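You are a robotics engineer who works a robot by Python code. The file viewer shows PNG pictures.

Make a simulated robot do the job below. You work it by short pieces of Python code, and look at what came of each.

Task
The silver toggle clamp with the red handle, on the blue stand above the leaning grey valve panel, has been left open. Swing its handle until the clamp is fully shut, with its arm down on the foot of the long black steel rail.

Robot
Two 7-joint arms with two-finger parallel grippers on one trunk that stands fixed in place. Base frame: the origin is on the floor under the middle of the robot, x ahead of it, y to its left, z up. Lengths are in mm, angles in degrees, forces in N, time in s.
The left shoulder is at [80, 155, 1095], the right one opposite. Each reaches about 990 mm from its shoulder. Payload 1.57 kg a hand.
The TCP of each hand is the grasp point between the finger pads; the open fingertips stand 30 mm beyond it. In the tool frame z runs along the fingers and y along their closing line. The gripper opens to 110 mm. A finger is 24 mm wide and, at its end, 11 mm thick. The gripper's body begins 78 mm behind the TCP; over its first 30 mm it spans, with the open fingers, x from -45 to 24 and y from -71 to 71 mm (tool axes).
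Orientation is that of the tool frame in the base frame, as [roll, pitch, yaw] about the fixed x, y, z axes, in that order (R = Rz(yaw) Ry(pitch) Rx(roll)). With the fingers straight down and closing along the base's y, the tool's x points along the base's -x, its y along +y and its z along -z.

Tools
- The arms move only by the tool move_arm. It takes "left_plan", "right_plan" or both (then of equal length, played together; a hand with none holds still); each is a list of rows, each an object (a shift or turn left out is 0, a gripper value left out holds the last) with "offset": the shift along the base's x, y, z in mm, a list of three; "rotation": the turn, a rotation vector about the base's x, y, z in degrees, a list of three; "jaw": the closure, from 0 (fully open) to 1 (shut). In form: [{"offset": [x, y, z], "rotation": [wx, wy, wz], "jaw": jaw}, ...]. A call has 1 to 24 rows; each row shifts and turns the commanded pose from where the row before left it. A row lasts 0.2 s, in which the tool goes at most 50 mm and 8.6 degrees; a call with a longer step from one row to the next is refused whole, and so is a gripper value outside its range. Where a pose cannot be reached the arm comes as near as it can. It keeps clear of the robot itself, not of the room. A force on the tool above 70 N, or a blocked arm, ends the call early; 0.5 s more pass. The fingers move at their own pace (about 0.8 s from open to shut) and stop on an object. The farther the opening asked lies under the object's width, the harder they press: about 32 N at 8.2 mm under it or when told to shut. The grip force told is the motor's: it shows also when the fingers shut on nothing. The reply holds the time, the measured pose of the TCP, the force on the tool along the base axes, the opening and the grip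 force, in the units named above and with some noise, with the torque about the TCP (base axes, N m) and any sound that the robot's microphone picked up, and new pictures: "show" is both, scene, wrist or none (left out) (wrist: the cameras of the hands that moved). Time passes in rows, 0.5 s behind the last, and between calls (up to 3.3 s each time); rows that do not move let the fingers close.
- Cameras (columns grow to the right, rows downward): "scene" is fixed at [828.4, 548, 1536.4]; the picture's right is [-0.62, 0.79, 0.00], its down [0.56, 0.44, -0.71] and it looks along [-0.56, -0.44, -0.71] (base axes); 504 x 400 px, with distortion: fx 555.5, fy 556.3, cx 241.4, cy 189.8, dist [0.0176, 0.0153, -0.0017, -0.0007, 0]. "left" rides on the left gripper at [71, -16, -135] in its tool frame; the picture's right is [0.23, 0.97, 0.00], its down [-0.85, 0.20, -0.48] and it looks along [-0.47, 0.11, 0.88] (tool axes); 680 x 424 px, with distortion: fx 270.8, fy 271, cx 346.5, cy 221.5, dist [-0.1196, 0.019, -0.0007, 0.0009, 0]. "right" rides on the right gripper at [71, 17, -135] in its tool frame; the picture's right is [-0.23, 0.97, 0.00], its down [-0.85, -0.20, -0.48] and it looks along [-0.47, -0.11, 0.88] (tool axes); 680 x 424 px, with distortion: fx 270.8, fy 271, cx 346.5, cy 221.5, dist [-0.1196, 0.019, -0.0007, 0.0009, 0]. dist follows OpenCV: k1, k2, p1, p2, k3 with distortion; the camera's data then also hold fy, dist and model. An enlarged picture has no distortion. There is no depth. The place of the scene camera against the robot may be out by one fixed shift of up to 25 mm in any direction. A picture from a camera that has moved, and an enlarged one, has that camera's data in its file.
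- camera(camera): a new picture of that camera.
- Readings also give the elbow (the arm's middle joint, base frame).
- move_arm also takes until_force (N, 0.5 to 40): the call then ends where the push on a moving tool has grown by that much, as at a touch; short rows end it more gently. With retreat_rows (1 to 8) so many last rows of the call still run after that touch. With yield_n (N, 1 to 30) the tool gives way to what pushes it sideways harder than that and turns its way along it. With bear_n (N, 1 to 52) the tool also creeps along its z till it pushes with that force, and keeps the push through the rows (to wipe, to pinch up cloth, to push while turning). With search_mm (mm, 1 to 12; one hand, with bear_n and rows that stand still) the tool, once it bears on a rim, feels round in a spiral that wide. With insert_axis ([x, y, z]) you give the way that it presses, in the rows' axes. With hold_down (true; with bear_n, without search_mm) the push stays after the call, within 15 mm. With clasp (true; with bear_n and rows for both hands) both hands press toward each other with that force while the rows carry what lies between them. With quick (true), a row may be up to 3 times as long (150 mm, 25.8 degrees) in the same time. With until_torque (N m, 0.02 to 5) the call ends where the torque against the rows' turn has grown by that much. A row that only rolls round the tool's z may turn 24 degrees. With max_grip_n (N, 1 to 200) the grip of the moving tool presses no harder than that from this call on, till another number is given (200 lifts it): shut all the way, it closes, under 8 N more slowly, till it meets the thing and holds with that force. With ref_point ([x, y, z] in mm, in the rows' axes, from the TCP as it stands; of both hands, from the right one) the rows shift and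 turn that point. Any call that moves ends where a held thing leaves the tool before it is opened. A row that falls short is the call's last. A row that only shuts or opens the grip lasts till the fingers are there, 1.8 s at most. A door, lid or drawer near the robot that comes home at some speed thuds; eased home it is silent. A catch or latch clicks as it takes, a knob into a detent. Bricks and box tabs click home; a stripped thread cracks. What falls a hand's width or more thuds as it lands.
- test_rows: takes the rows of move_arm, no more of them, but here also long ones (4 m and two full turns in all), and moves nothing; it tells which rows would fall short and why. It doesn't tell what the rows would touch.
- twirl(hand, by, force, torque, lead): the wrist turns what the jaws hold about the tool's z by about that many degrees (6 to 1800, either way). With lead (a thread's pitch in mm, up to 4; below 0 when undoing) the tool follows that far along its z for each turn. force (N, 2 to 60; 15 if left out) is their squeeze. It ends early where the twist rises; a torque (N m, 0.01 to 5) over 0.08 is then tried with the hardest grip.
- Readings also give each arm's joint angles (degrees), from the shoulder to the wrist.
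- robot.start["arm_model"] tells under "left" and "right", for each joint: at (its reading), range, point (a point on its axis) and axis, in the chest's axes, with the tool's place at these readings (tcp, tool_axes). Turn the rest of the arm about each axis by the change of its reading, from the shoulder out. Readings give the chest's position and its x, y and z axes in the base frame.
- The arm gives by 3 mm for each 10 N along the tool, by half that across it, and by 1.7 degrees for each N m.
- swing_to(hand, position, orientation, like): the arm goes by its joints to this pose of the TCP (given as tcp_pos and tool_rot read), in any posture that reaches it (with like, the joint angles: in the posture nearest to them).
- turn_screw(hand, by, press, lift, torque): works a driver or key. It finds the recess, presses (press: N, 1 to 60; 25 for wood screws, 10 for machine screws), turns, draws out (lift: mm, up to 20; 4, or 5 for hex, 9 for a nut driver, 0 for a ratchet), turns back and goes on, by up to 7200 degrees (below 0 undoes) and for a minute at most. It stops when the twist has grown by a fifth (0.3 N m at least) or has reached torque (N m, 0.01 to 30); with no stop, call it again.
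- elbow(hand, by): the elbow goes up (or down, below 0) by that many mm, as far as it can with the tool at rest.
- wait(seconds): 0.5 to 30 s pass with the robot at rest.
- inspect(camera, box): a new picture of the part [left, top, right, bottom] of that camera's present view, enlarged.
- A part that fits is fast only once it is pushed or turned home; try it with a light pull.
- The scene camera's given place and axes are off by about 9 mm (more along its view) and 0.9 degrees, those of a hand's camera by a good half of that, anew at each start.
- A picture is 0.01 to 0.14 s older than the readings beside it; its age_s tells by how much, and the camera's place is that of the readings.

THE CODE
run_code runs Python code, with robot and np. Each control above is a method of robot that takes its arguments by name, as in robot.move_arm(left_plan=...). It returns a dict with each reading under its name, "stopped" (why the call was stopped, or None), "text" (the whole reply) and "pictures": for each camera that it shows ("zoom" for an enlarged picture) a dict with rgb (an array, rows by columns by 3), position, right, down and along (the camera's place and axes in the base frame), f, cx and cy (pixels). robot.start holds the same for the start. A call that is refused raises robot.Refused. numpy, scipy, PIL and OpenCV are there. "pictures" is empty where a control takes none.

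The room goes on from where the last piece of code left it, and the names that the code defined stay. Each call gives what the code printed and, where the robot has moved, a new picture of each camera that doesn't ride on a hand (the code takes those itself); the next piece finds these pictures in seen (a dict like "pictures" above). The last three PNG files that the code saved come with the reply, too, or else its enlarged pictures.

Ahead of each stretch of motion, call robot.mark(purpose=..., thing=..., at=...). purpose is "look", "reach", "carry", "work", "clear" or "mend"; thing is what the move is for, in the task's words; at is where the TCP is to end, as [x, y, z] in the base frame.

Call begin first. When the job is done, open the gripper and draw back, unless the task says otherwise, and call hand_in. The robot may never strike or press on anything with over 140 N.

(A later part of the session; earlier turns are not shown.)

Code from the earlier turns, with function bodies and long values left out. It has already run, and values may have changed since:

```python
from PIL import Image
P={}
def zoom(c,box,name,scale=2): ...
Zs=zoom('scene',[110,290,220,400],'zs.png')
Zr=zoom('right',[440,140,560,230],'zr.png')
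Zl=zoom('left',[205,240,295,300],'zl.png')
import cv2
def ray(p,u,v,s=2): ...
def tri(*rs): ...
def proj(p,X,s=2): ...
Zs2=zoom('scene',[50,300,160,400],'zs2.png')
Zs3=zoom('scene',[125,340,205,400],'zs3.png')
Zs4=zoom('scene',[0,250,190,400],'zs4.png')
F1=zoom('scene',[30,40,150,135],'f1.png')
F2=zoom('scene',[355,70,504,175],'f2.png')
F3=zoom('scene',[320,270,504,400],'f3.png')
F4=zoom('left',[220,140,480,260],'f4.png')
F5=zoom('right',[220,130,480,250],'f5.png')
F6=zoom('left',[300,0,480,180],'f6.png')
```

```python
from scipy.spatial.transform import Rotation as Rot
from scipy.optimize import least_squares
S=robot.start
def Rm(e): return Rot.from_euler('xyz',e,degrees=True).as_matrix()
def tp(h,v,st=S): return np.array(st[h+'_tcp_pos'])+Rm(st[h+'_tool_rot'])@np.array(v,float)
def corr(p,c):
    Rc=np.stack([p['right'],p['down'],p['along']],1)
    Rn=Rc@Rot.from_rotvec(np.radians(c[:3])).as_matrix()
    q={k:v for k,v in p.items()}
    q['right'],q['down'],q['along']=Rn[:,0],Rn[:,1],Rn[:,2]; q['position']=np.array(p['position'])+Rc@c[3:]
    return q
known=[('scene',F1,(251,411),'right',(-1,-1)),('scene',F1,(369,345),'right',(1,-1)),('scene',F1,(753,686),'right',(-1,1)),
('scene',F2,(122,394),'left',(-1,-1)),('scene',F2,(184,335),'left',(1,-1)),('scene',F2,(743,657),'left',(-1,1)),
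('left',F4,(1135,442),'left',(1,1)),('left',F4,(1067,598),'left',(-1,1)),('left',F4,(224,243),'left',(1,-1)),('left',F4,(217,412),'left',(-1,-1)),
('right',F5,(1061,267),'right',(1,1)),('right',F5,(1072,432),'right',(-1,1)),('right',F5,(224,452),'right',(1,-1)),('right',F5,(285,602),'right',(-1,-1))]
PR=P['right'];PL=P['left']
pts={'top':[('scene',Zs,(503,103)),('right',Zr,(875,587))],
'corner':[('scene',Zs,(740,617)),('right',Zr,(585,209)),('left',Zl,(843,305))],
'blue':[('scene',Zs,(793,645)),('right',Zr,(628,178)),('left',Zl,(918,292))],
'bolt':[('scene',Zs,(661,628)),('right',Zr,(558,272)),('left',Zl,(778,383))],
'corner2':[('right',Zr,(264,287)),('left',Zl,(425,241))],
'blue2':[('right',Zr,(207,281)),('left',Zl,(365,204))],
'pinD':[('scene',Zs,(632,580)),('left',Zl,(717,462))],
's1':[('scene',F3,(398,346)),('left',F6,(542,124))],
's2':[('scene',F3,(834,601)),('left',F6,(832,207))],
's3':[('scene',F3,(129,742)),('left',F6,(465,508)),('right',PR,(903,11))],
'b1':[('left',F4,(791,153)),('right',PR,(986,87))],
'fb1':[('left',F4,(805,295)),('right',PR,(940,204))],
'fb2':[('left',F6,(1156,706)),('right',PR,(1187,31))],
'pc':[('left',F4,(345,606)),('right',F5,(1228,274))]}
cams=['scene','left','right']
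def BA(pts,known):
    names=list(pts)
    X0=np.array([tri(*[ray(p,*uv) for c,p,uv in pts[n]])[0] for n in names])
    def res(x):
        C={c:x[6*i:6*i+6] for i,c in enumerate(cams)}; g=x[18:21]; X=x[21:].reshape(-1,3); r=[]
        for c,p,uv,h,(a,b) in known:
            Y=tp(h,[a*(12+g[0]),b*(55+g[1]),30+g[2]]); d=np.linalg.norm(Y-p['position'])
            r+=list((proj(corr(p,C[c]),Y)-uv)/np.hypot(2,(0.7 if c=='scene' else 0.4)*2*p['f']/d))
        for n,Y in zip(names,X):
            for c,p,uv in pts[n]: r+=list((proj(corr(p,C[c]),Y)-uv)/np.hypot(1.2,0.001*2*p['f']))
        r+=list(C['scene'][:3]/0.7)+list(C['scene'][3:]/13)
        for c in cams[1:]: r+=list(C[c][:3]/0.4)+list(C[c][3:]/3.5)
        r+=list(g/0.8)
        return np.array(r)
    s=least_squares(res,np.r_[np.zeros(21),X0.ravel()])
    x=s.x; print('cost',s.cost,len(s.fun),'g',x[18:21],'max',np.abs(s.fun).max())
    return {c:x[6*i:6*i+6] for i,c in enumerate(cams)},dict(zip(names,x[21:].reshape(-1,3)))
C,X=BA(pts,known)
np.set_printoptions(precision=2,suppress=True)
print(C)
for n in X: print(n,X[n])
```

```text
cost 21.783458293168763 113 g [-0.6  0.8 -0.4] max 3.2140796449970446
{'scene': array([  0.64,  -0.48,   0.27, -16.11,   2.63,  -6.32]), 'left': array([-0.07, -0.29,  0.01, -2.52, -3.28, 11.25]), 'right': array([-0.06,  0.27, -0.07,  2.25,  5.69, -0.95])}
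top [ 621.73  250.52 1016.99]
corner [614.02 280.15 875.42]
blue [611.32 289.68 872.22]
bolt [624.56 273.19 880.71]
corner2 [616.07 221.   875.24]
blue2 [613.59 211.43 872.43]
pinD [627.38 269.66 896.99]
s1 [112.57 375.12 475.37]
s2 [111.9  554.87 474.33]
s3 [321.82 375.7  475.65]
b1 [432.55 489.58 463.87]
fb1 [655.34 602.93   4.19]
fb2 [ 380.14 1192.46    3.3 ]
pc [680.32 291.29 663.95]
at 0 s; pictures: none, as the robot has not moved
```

```python
def hit(r,n,p0):
    o,d=r; n=np.array(n,float); return o+d*((np.array(p0)-o)@n)/(d@n)
cs=lambda p:corr(p,C['scene']); cl=lambda p:corr(p,C['left']); cr=lambda p:corr(p,C['right'])
def yaw(p,a,b,z):
    A=hit(ray(p,*a),[0,0,1],[0,0,z]);B=hit(ray(p,*b),[0,0,1],[0,0,z]); d=B-A; return A,B,np.degrees(np.arctan2(d[1],d[0]))
print(yaw(cs(Zs3),(915,476),(652,790),875.4))
print(yaw(cs(Zs3),(915,476),(779,379),875.4))
print(yaw(cl(Zl),(843,305),(831,600),875.4))
print(yaw(cl(Zl),(918,292),(365,204),872.4))
print(yaw(cr(Zr),(628,178),(207,281),872.4))
print(yaw(cr(F5),(1058,611),(192,800),930))
print(yaw(cs(Zs4),(391,464),(0,161),930))
print(yaw(cs(Zs4),(391,464),(125,585),930))
print('guard corner',tri(ray(cs(Zs4),391,464),ray(cr(F5),1058,611)))
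print('guard2',hit(ray(cr(Zr),893,650),[0,0,1],[0,0,930]))
for n,p,uv,y in [('D',Zs3,(730,414),269.6),('C',Zs3,(407,659),271.5),('A',Zs3,(378,558),266),('B',Zs3,(258,249),261),('top',Zs,(503,103),250.5),('gripbase',Zs,(466,420),250.5),('spindle top',Zs2,(722,86),250.5),('pad',Zs2,(372,605),250.5),('padtop',Zs2,(408,548),250.5),('armtip',Zs2,(535,290),259),('armknee',Zs2,(820,412),259),('block corner',Zs3,(517,255),269),('block corner2',Zs3,(620,195),269),('low',Zs3,(290,790),268)]:
    print(n,hit(ray(cs(p),*uv),[0,1,0],[0,y,0]))
d=np.linalg.norm(X['top']-[0,0,12]-cs(Zs)['position']); print('grip dia',170/2/Zs['f']*((X['top']-[0,0,12]-cs(Zs)['position'])@Zs['along']))
```

```text
(array([613.49, 279.97, 875.4 ]), array([653.88, 281.34, 875.4 ]), np.float64(1.9436661143461702))
(array([613.49, 279.97, 875.4 ]), array([614.09, 262.01, 875.4 ]), np.float64(-88.09362476590462))
(array([613.68, 280.15, 875.4 ]), array([670.34, 282.34, 875.4 ]), np.float64(2.21817544771972))
(array([611.35, 289.92, 872.4 ]), array([613.54, 211.37, 872.4 ]), np.float64(-88.40692386055603))
(array([611.34, 289.33, 872.4 ]), array([613.65, 211.49, 872.4 ]), np.float64(-88.30339387214943))
(array([682.13, 141.06, 930.  ]), array([ 689.87, -158.51,  930.  ]), np.float64(-88.51923656177188))
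(array([689.08, 147.91, 930.  ]), array([693.68,   0.19, 930.  ]), np.float64(-88.21821601338944))
(array([689.08, 147.91, 930.  ]), array([746.33, 124.47, 930.  ]), np.float64(-22.269613491194807))
guard corner (array([687.1 , 142.72, 922.01]), [0.1, 0.1])
guard2 [688.61 310.47 930.  ]
D [627.18 269.6  896.71]
C [670.89 271.5  918.26]
A [667.75 266.   926.35]
B [668.77 261.   978.95]
top [ 621.36  250.5  1016.58]
gripbase [640.48 250.5  948.1 ]
spindle top [ 663.06  250.5  1053.8 ]
pad [ 730.79  250.5  1018.79]
padtop [ 723.79  250.5  1022.99]
armtip [ 700.82  259.   1062.79]
armknee [666.29 259.   985.24]
block corner [647.8  269.   956.74]
block corner2 [635.12 269.   949.57]
low [684.22 268.   909.32]
grip dia 26.6029225641985
at 0 s; pictures: none, as the robot has not moved
```

```python
psi=np.radians(1.8); ex=np.array([np.cos(psi),np.sin(psi),0]); ey=np.array([-np.sin(psi),np.cos(psi),0]); ez=np.array([0,0,1.])
D=np.array([627.8,250.9,896.8]); G=np.array([626.2,250.8,1000.3])
for h in ['right','left']:
    p0=np.array(S[h+'_tcp_pos'])
    rows=[{'offset':list(G+[0,0,70]-p0),'rotation':[0,0,1.8],'jaw':0.5},{'offset':[0,0,-70]}]
    prev=G
    for a in range(8,81,8):
        q=D+Rot.from_rotvec(-ey*np.radians(a)).apply(G-D); rows.append({'offset':list(q-prev),'rotation':list(-ey*8)}); prev=q
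    r=robot.test_rows(**{h+'_plan':rows}); print(h,r['text'])
```

```text
right every row is in reach
left left hand would fall short: row 9, 10, 11, 12 (row 9: joint 4 at its end (1 is at the shoulder); short by 9.0 mm and 5.0 degrees; no clear posture reaches the last pose from here; it does with the tool turned by [-3.0, 0.0, -15.0] degrees about the base axes)
at 0 s; pictures: scene
```

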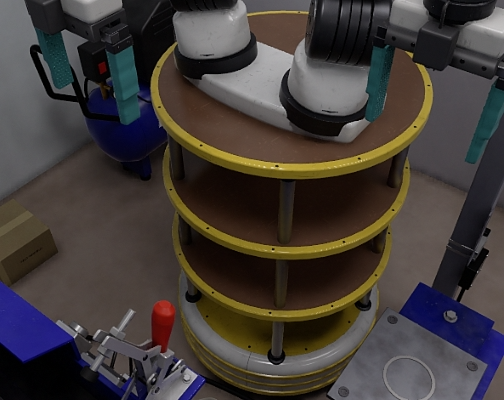

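```python
def ease(n): 
    t=np.linspace(0,1,n+1); return np.diff(3*t**2-2*t**3)
p0=np.array(S['right_tcp_pos']); pre=G+[-2,0,68]
rows=[]; c=0
for w in ease(9):
    c+=w; rows.append({'offset':list((pre-p0)*w),'rotation':[0,0,1.9*w],'jaw':round(0.5*min(1,c*1.3),3)})
robot.mark(purpose='reach',thing='red handle of the toggle clamp',at=[float(v) for v in G])
r=robot.move_arm(right_plan=rows,show='wrist'); print(r['text']); S1=r
W1=r['pictures']['right']; Image.fromarray(W1['rgb']).resize((1360,848),Image.LANCZOS).save('w1.png')
Z1=zoom('right',[250,140,430,290],'z1.png')
for n in ['top','corner','corner2','blue','blue2','pinD']: print(n,proj(cr(Z1),X[n]))
```

```text
t: 3.2
left_tcp_pos: [331.5, 392.0, 1168.2]
left_tool_rot: [-179.9, -0.1, 179.9]
left_contact_force: [-0.6, -0.6, 0.0]
left_torque: [0.0, -0.03, 0.02]
left_width: 109.9
left_grasp_force: 0.1
left_joint angles: [34.6, -11.5, -1.5, 114.5, -8.1, 71.7, -33.9]
left_elbow: [46.7, 195.0, 1487.3]
right_tcp_pos: [624.4, 248.0, 1068.7]
right_tool_rot: [-180.0, -0.1, -178.2]
right_contact_force: [-0.4, 0.3, -1.1]
right_torque: [0.0, 0.03, 0.03]
right_width: 54.0
right_grasp_force: 0.0
right_joint angles: [-37.6, 55.6, 2.5, 46.8, -9.3, 83.5, 38.8]
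right_elbow: [355.6, 24.3, 1316.7]
right joints allow a turn about the tool's z of: [150.0, -220.0]
chest position: [82.8, 1.3, 1094.6]
chest axes: [[1.0, 0.0, -0.0027], [0.0, 1.0, -0.0014], [0.0027, 0.0014, 1.0]]
z1.png {'position': array([ 552.7,  262.4, 1205.3]), 'right': array([ 0.2 ,  0.98, -0.  ]), 'down': array([ 0.86, -0.17,  0.48]), 'along': array([ 0.47, -0.1 , -0.88]), 'f': 745.6, 'cx': 359.1, 'cy': 230.2, 'age_s': 0.033} (423, 680, 3)
top [711.31 202.02]
corner [842.05 -75.91]
corner2 [574.42 -11.06]
blue [ 883.13 -100.51]
blue2 [530.26 -16.35]
pinD [809.46  18.81]
at 3 s; pictures: scene, w1.png, z1.png
```

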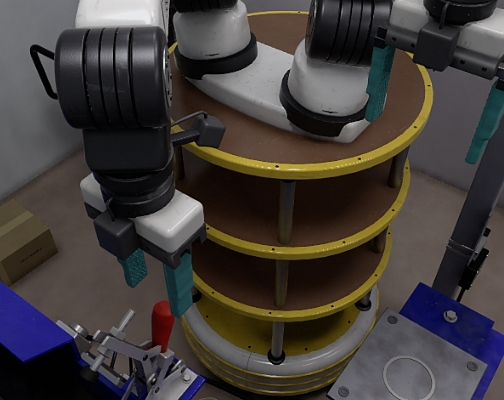

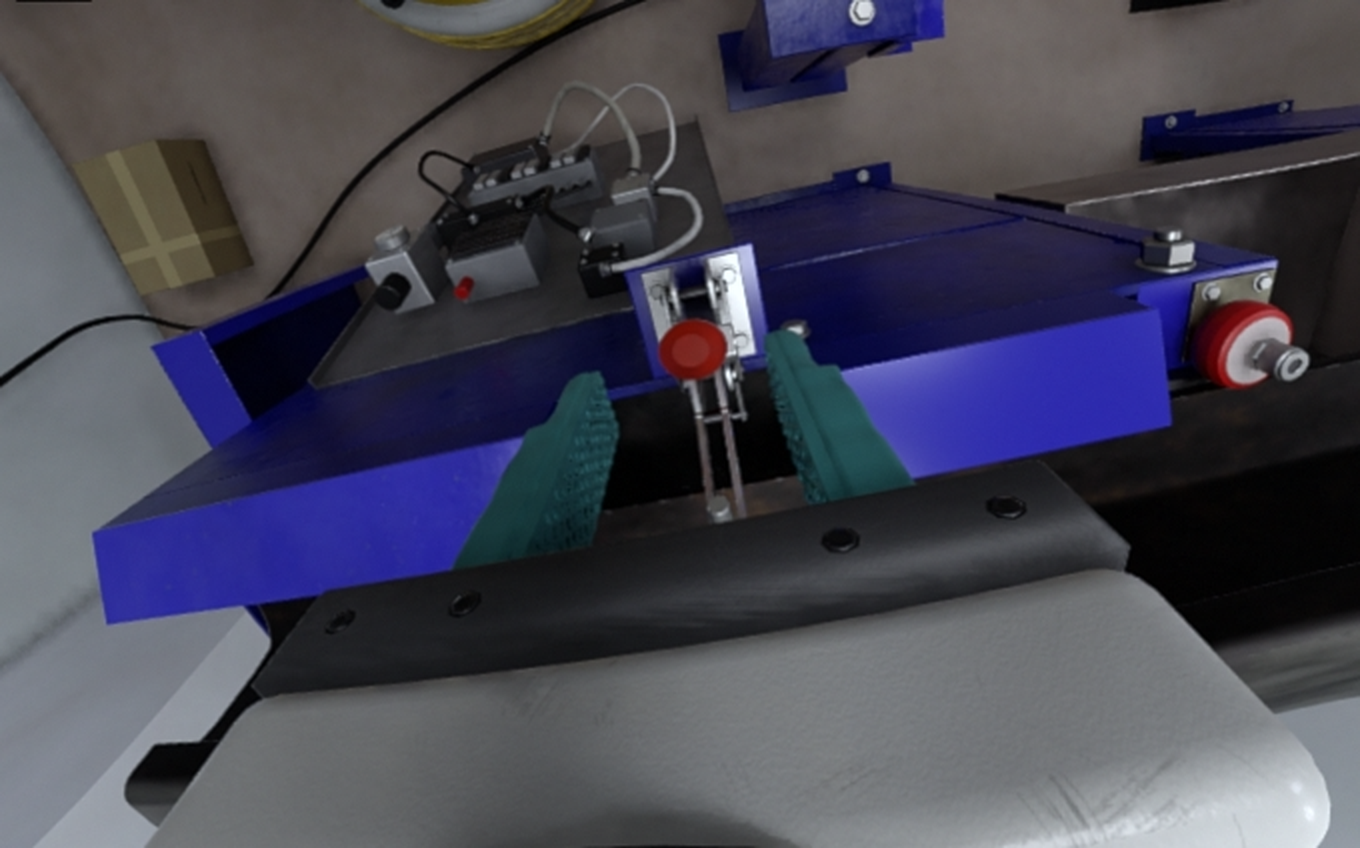

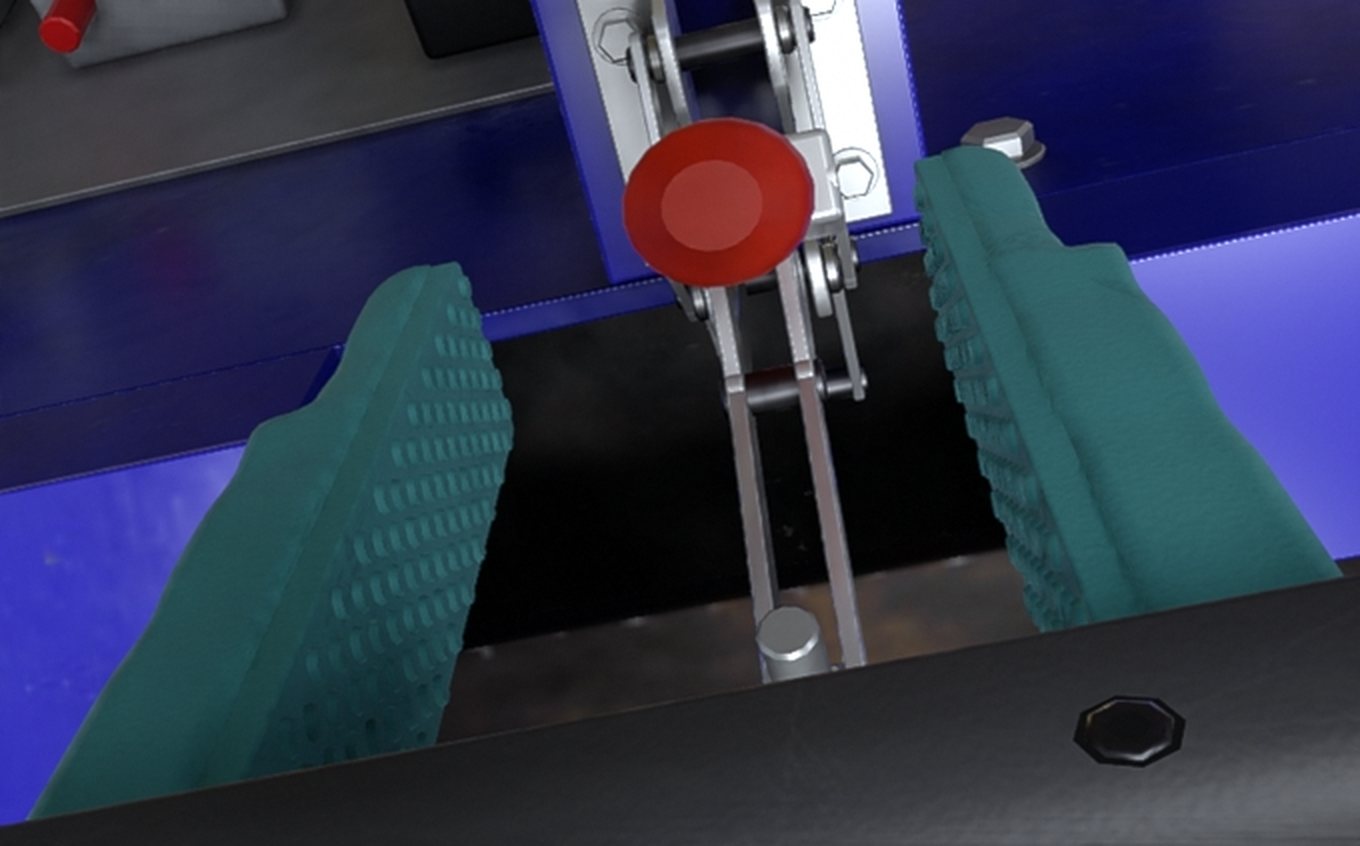

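```python
print(W1['position'],Z1['position'])
r=robot.camera(camera='right'); print(r['text']); print(r['pictures']['right']['position'])
print('top',tri(ray(cs(Zs),503,103),ray(cr(Zr),875,587),ray(cr(Z1),711,205)))
print('spindle',tri(ray(cs(Zs2),722,86),ray(cr(Z1),788,632)))
Z2=zoom('right',[300,110,400,215],'z2.png')
for n in ['top','corner','corner2','blue','blue2','pinD']: print(n,proj(cr(Z2),X[n]))
print('D',proj(cr(Z2),D))
```

```text
[ 552.7  262.4 1205.3] [ 552.7  262.4 1205.3]
taken
[ 552.7  262.4 1205.3]
top (array([ 621.8 ,  250.55, 1017.08]), [0.3, 0.1, 0.3])
spindle (array([ 664.35,  252.06, 1057.03]), [0.3, 0.3])
z2.png {'position': array([ 552.7,  262.4, 1205.3]), 'right': array([ 0.2 ,  0.98, -0.  ]), 'down': array([ 0.86, -0.17,  0.48]), 'along': array([ 0.47, -0.1 , -0.88]), 'f': 1065.2, 'cx': 325.9, 'cy': 448.8, 'age_s': 0.033} (423, 680, 3)
top [641.74 528.25]
corner [828.53 131.19]
corner2 [446.17 223.84]
blue [887.21  96.04]
blue2 [383.09 216.28]
pinD [781.96 266.51]
D [654.31 294.77]
at 3 s; pictures: z2.png
```

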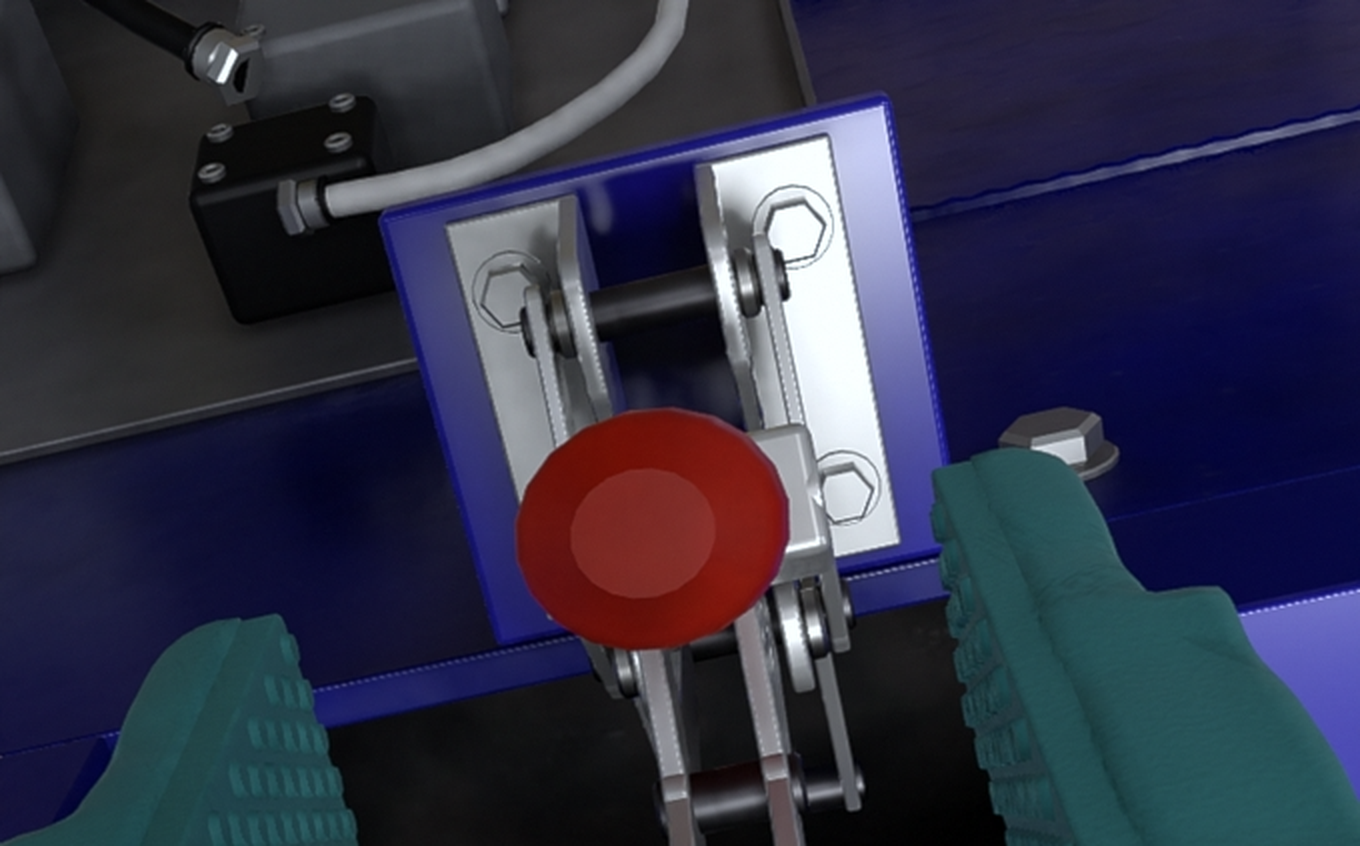

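```python
d=G-np.array(S1['right_tcp_pos']); d[1]-=0.6
rows=[{'offset':list(d*w),'jaw':j} for w,j in zip(ease(5),[0.5,0.5,0.55,0.6,0.62])]+[{'jaw':1.0}]
robot.mark(purpose='reach',thing='red handle of the toggle clamp',at=[float(v) for v in G])
r=robot.move_arm(right_plan=rows,show='wrist'); S2=r
def rep(r): print('\n'.join(l for l in r['text'].split('\n') if not l.startswith('left_') and not l.startswith('chest')), '| stopped:',r['stopped'])
rep(r)
W2=r['pictures']['right']; Image.fromarray(W2['rgb']).resize((1360,848),Image.LANCZOS).save('w2.png')
Z3=zoom('scene',[40,250,230,400],'z3.png')
```

```text
t: 5.2
right_tcp_pos: [624.3, 250.4, 1000.7]
right_tool_rot: [-179.9, 0.2, -178.2]
right_contact_force: [-0.3, -3.8, -0.4]
right_torque: [0.15, -0.09, 0.06]
right_width: 27.5
right_grasp_force: 31.8
right_joint angles: [-37.2, 57.1, 2.1, 55.2, -9.5, 73.5, 39.7]
right_elbow: [356.1, 27.7, 1307.2]
right joints allow a turn about the tool's z of: [150.0, -230.0] | stopped: None
z3.png {'position': array([ 828.4,  548. , 1536.4]), 'right': array([-0.62,  0.79,  0.  ]), 'down': array([ 0.56,  0.44, -0.71]), 'along': array([-0.56, -0.44, -0.71]), 'f': 1469.1, 'cx': 532.4, 'cy': -159.1, 'age_s': 0.026} (396, 504, 3)
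at 5 s; pictures: scene, w2.png, z3.png
```

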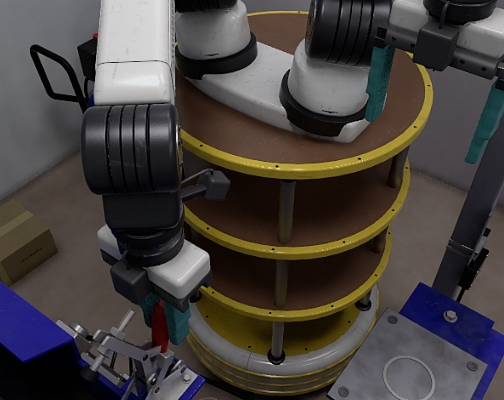

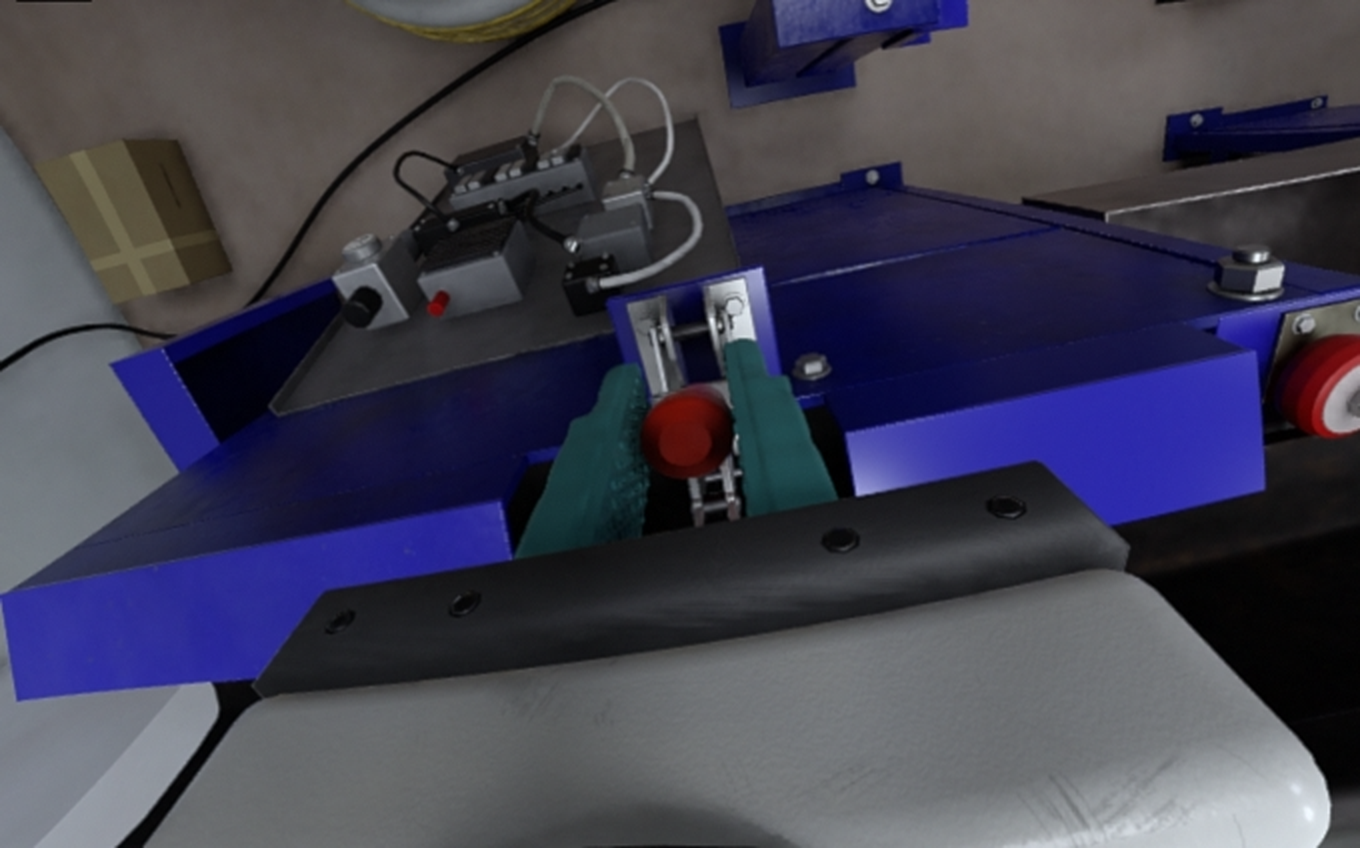

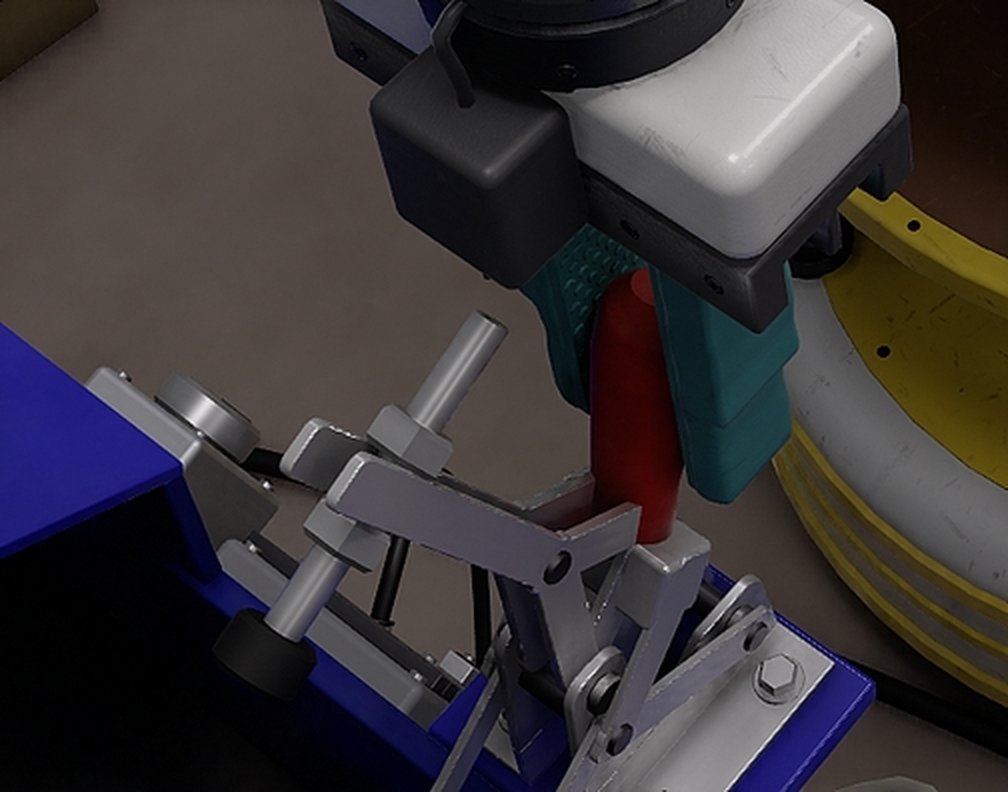

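```python
G0=np.array(S2['right_tcp_pos']); R0=Rm(S2['right_tool_rot'])
def arc(a): return D+Rot.from_rotvec(-ey*np.radians(a)).apply(G0-D)
def arcrows(angs):
    return [{'offset':list(arc(b)-arc(a)),'rotation':list(-ey*(b-a))} for a,b in zip(angs[:-1],angs[1:])]
def state(r):
    p=np.array(r['right_tcp_pos'])-D; F=np.array(r['right_contact_force']); T=np.array(r['right_torque'])
    a=np.degrees(np.arctan2(p@ez,p@ex)-np.arctan2((G0-D)@ez,(G0-D)@ex)); rad=np.hypot(p@ez,p@ex)
    er=((p@ex)*ex+(p@ez)*ez)/rad; et=np.cross(-ey,er)
    rot=np.degrees(Rot.from_matrix(Rm(r['right_tool_rot'])@R0.T).as_rotvec()@-ey)
    print(f'arc {a:.1f} tool {rot:.1f} radius {rad:.1f} Ft {F@et:.1f} Fr {F@er:.1f} Fy {F@ey:.1f} T {T@-ey:.2f} hingeT {(T+np.cross(p/1000,F))@-ey:.2f}')
    return a
robot.mark(purpose='work',thing='red handle of the toggle clamp',at=[float(v) for v in arc(68)])
r=robot.move_arm(right_plan=arcrows(np.linspace(0,40,15)),until_force=20,show='wrist'); S3=r; rep(r); state(r)
W3=r['pictures']['right']; Image.fromarray(W3['rgb']).resize((1360,848),Image.LANCZOS).save('w3.png')
Z4=zoom('scene',[40,250,230,400],'z4.png')
```

```text
t: 8.6
right_tcp_pos: [559.0, 248.8, 975.2]
right_tool_rot: [179.5, 40.1, -178.5]
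right_contact_force: [1.8, -2.3, 1.7]
right_torque: [0.03, 0.01, -0.03]
right_width: 27.5
right_grasp_force: 31.7
right_joint angles: [-76.7, 46.7, -34.7, 104.9, -39.2, 18.2, 86.4]
right_elbow: [172.2, 97.0, 1386.9]
right joints allow a turn about the tool's z of: [50.0, -280.0] | stopped: None
arc 39.3 tool 39.9 radius 104.3 Ft -2.4 Fr 0.1 Fy -2.4 T -0.01 hingeT -0.26
z4.png {'position': array([ 828.4,  548. , 1536.4]), 'right': array([-0.62,  0.79,  0.  ]), 'down': array([ 0.56,  0.44, -0.71]), 'along': array([-0.56, -0.44, -0.71]), 'f': 1469.1, 'cx': 532.4, 'cy': -159.1, 'age_s': 0.026} (396, 504, 3)
at 9 s; pictures: scene, w3.png, z4.png
```

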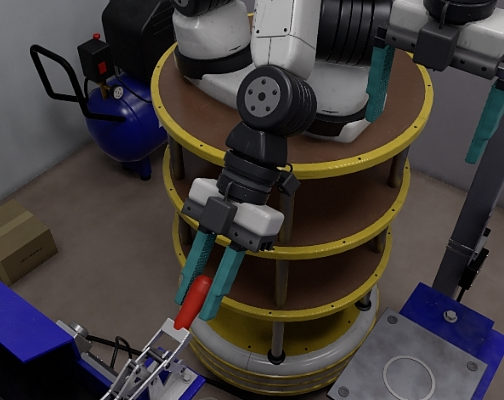

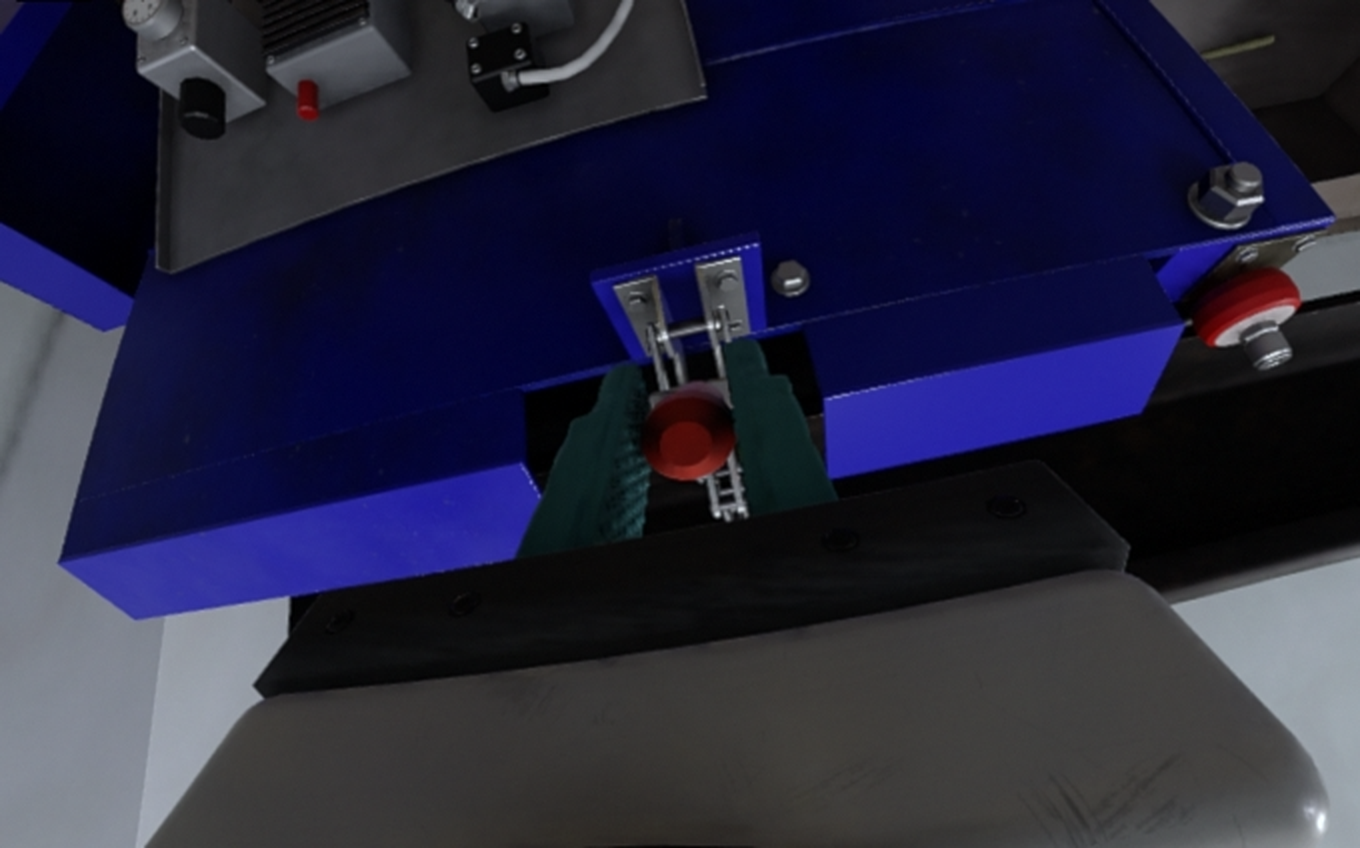

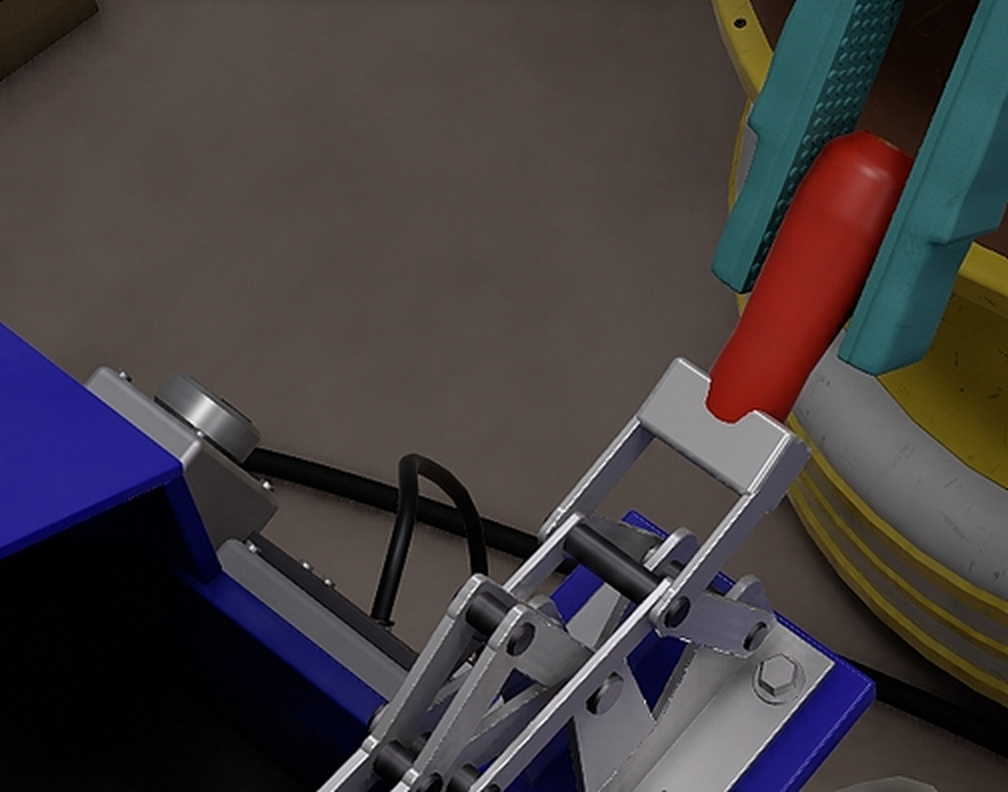

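```python
rows=arcrows(np.linspace(40,76,19))
t=robot.test_rows(right_plan=rows); print(t['text'])
if 'every row' in t['text']:
    r=robot.move_arm(right_plan=rows,until_force=28,show='wrist'); S4=r; rep(r); state(r)
    W4=r['pictures']['right']; Image.fromarray(W4['rgb']).resize((1360,848),Image.LANCZOS).save('w4.png')
    Z5=zoom('scene',[70,250,260,400],'z5.png')
```

```text
every row is in reach
t: 13.4
right_tcp_pos: [544.2, 248.0, 958.2]
right_tool_rot: [178.8, 61.6, -179.6]
right_contact_force: [8.0, -1.5, 1.5]
right_torque: [-0.02, 0.01, 0.03]
right_width: 27.5
right_grasp_force: 31.9
right_joint angles: [-31.5, 53.4, 32.8, 114.5, -117.4, 75.5, 140.9]
right_elbow: [354.5, 2.6, 1330.4]
right joints allow a turn about the tool's z of: [70.0, -330.0]
stopped in row 12 (right hand): the force on the tool changed by as much as was asked; the commanded pose now lies on the row's line, as far along as the tool got | stopped: stopped in row 12 (right hand): the force on the tool changed by as much as was asked; the commanded pose now lies on the row's line, as far along as the tool got
arc 51.8 tool 61.4 radius 103.8 Ft -5.9 Fr -5.5 Fy -1.8 T -0.01 hingeT -0.62
z5.png {'position': array([ 828.4,  548. , 1536.4]), 'right': array([-0.62,  0.79,  0.  ]), 'down': array([ 0.56,  0.44, -0.71]), 'along': array([-0.56, -0.44, -0.71]), 'f': 1468.3, 'cx': 453.3, 'cy': -159.0, 'age_s': 0.031} (396, 504, 3)
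at 13 s; pictures: scene, w4.png, z5.png
```

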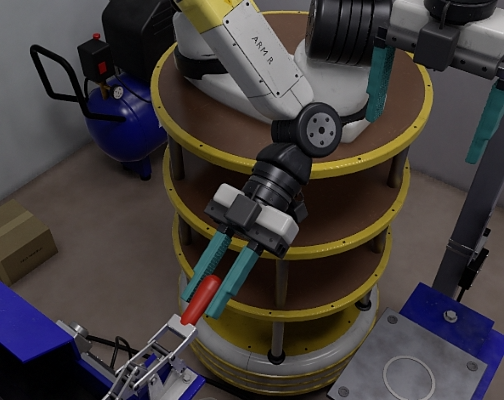

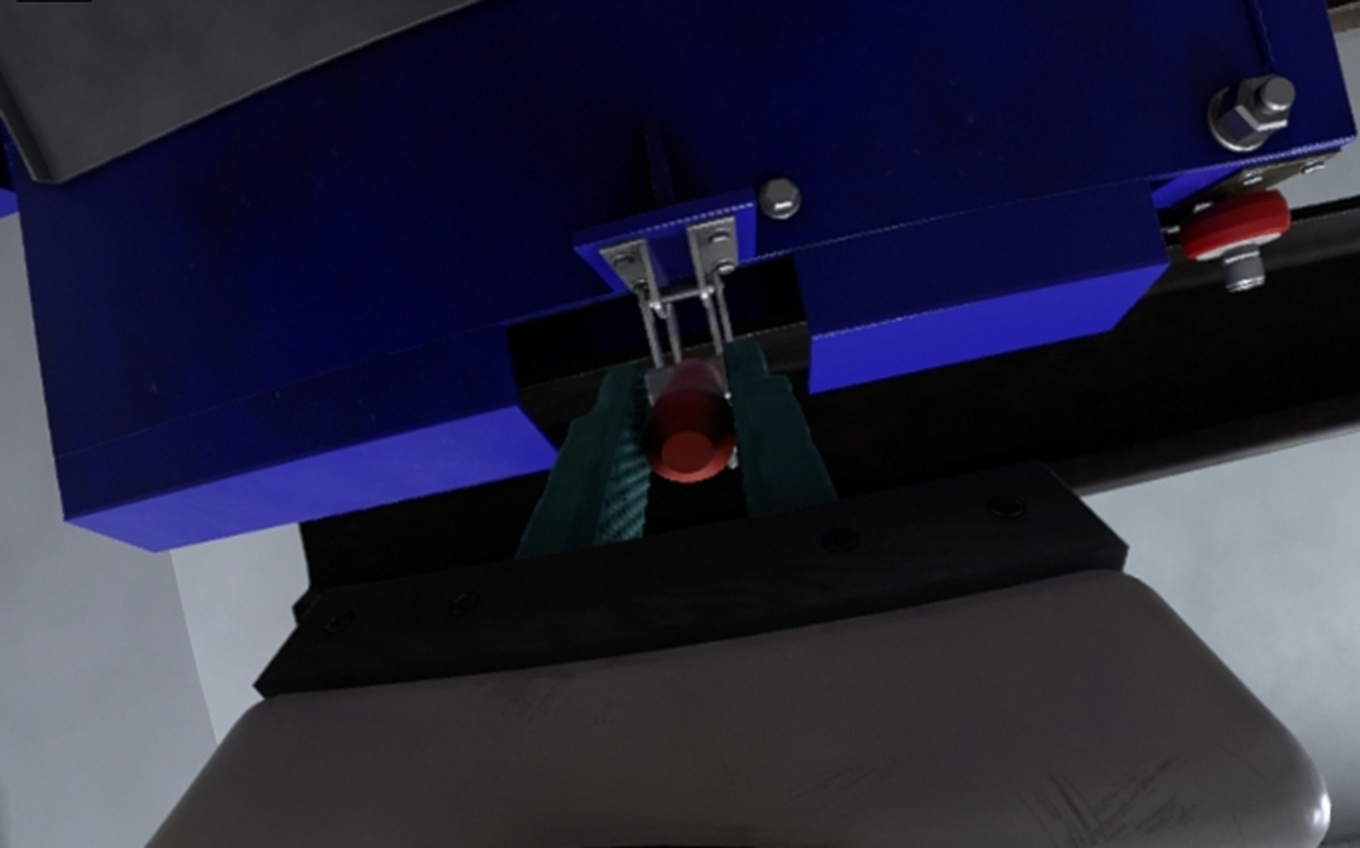

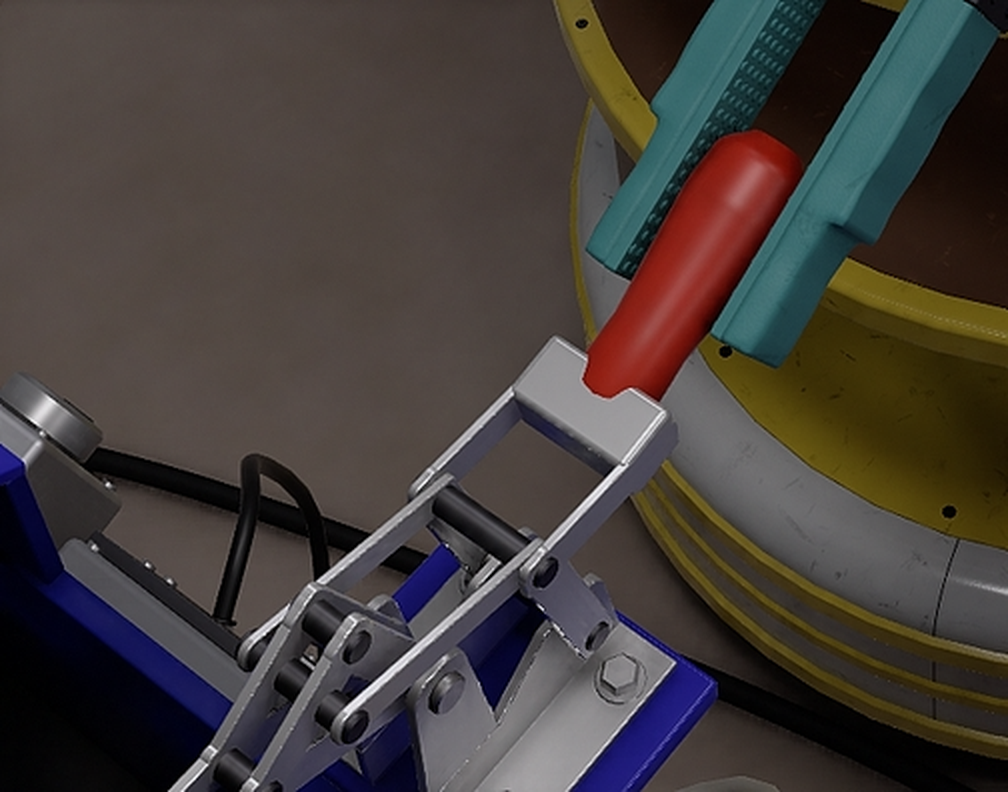

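```python
def inpl(p,uv,off):
    Y=hit(ray(cs(p),*uv),ey,D+ey*off)-D; return np.array([Y@ex,Y@ez])
def pol(v): return round(float(np.hypot(*v)),1), round(float(np.degrees(np.arctan2(v[1],v[0]))),1)
Dp=inpl(Z5,(598,637),19); Ap=inpl(Z5,(447,693),14.5); print('D',Dp,'A',Ap)
for n,p,c in [('open',Z3,(620,739)),('40',Z4,(678,611)),('now',Z5,(546,571))]: print(n,'C',inpl(p,c,19),pol(inpl(p,c,19)-Dp))
E=inpl(Z5,(353,727),19); F=inpl(Z5,(356,647),10); print('E',E,pol(E-Dp),'F',F,pol(F-Dp),pol(F-Ap))
F40=inpl(Z4,(520,639),10); print('F40',F40,pol(F40-Ap))
B0=inpl(Z3,(558,568),10); print('B0',B0,pol(B0-Ap))
k0=inpl(Z3,(556,536),7);k1=inpl(Z5,(250,783),7);k2=inpl(Z5,(207,752),-7); print(pol(k0-Ap),pol(k1-Ap),pol(k2-Ap))
Z6=zoom('scene',[90,330,200,400],'z6.png')
Z7=zoom('right',[280,90,410,260],'z7.png')
```

```text
D [0.47 0.56] A [41.72 34.02]
open C [43.89 21.49] (48.2, 25.7)
40 C [21.2  44.48] (48.6, 64.7)
now C [12.01 48.35] (49.2, 76.4)
E [68.88 68.36] (96.3, 44.7) F [57.5  74.29] (93.2, 52.3) (43.3, 68.6)
F40 [55.58 74.86] (43.1, 71.3)
B0 [42.33 84.66] (50.7, 89.3)
(55.6, 93.0) (53.7, 30.2) (51.4, 26.5)
z6.png {'position': array([ 828.4,  548. , 1536.4]), 'right': array([-0.62,  0.79,  0.  ]), 'down': array([ 0.56,  0.44, -0.71]), 'along': array([-0.56, -0.44, -0.71]), 'f': 2551.8, 'cx': 693.6, 'cy': -570.5, 'age_s': 0.031} (396, 504, 3)
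z7.png {'position': array([390.8, 259.5, 960.6]), 'right': array([0.08, 0.97, 0.21]), 'down': array([-0.01, -0.21,  0.98]), 'along': array([ 1.  , -0.08, -0.01]), 'f': 654.4, 'cx': 343.9, 'cy': 329.2, 'age_s': 0.019} (423, 680, 3)
at 13 s; pictures: z6.png, z7.png
```

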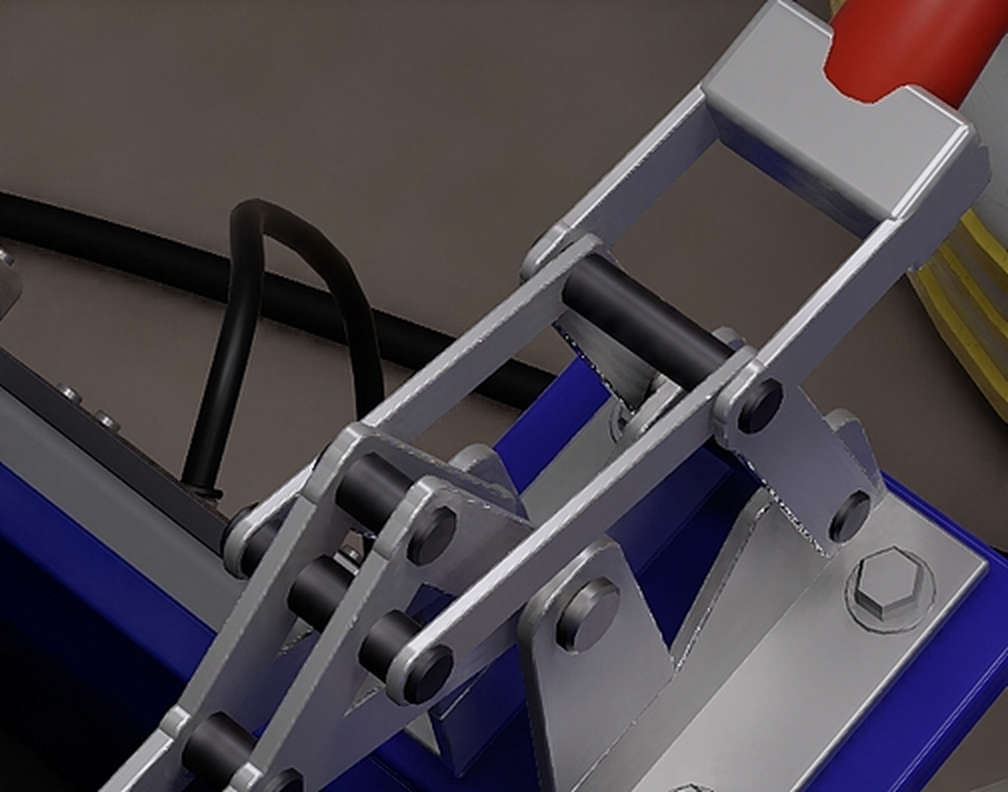

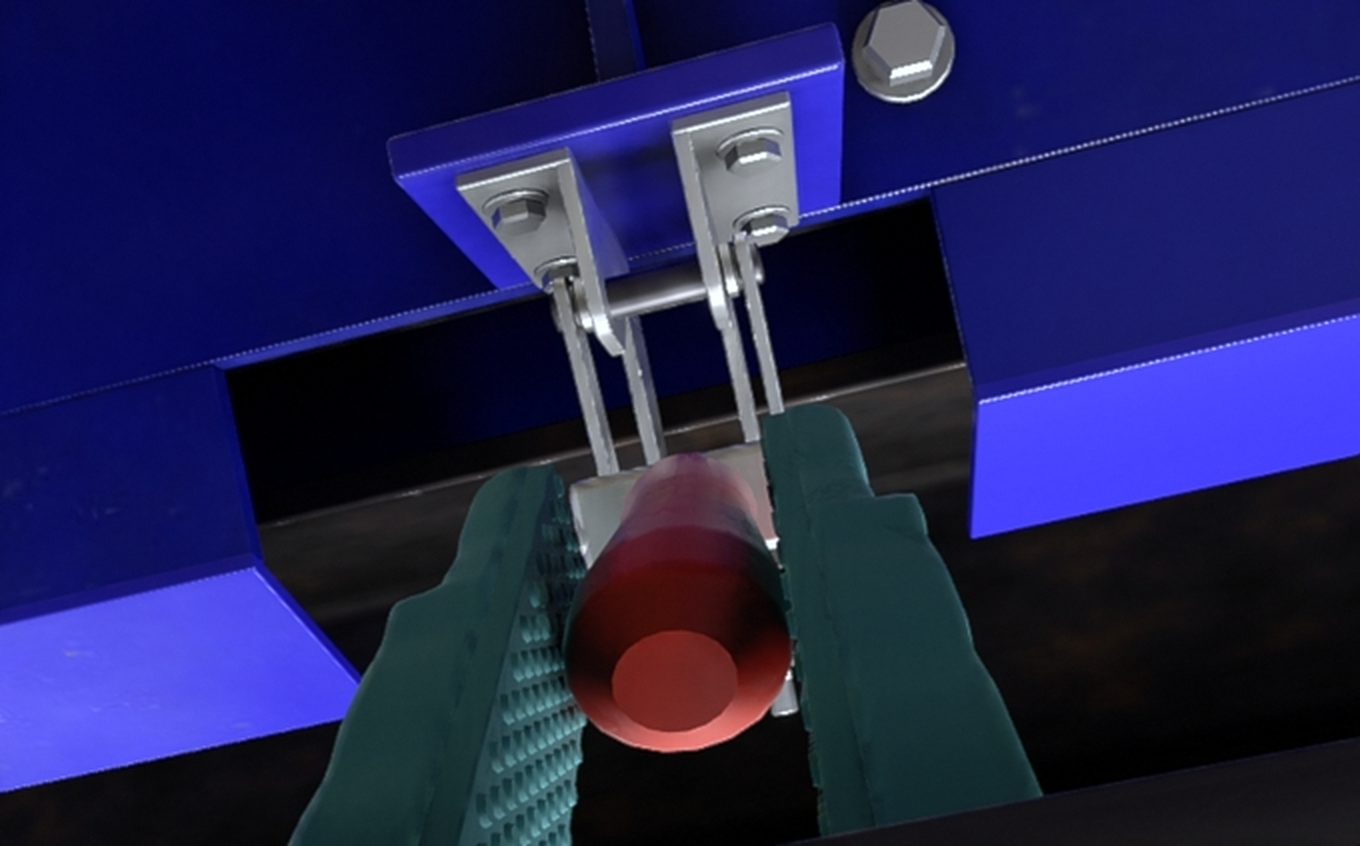

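```python
def sym(p,a,b):
    o1,d1=ray(p,*a);o2,d2=ray(p,*b)
    M=np.eye(3)-2*np.outer(ey,ey)
    Y,e=tri((o1,d1),(D+M@(o2-D),M@d2)); Y=Y-D
    return np.array([Y@ex,Y@ey,Y@ez]),e
def loc(Y): Y=Y-D; return np.array([Y@ex,Y@ey,Y@ez])
for n,uv,z in [('B+',(803,782),85),('B-',(654,808),85),('D+',(789,272),0),('D-',(522,333),0),('E+',(863,787),-10),('C+',(853,600),21.5),('A+',(830,625),33)]:
    print(n,loc(hit(ray(cr(Z2),*uv),ez,D+ez*z)))
print('block',sym(cs(Z6),(895,217),(703,88)))
print('Fplate',sym(cs(Z6),(425,483),(355,427)))
for n,uv,off in [('D',(851,517),19.3),('C',(761,407),19.3),('E',(429,674),19.3),('F',(434,536),10),('F',(434,536),9),('A',(593,616),13.5)]:
    v=inpl(Z6,uv,off); print(n,v,pol(v))
a=inpl(Zs2,(722,86),0);b=inpl(Zs2,(408,548),0); print('spindle open',pol(b-a))
a=inpl(Zs2,(545,292),7.5);b=inpl(Zs2,(800,416),7.5); print('arm open',pol(a-b))
a=inpl(Z6,(103,790),-5);b=inpl(Z6,(163,733),-5); print('arm now',pol(a-b))
```

```text
B+ [40.26  8.53 85.  ]
B- [39.64 -9.37 85.  ]
D+ [ 1.22 19.63  0.  ]
D- [  1.05 -20.     0.  ]
E+ [ 89.48  15.43 -10.  ]
C+ [44.08 19.3  21.5 ]
A+ [42.49 15.34 33.  ]
block (array([-17.41,  16.64,  50.69]), [0.1, 0.1])
Fplate (array([53.53,  5.96, 76.81]), [0.1, 0.1])
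D [0.6  1.47] (1.6, 67.9)
C [12.22 48.13] (49.7, 75.8)
E [68.49 68.26] (96.7, 44.9)
F [56.98 73.41] (92.9, 52.2)
F [56.36 71.32] (90.9, 51.7)
A [40.33 30.52] (50.6, 37.1)
spindle open (67.0, -24.0)
arm open (79.7, 67.4)
arm now (9.5, 7.6)
at 13 s; pictures: none, as the robot has not moved
```

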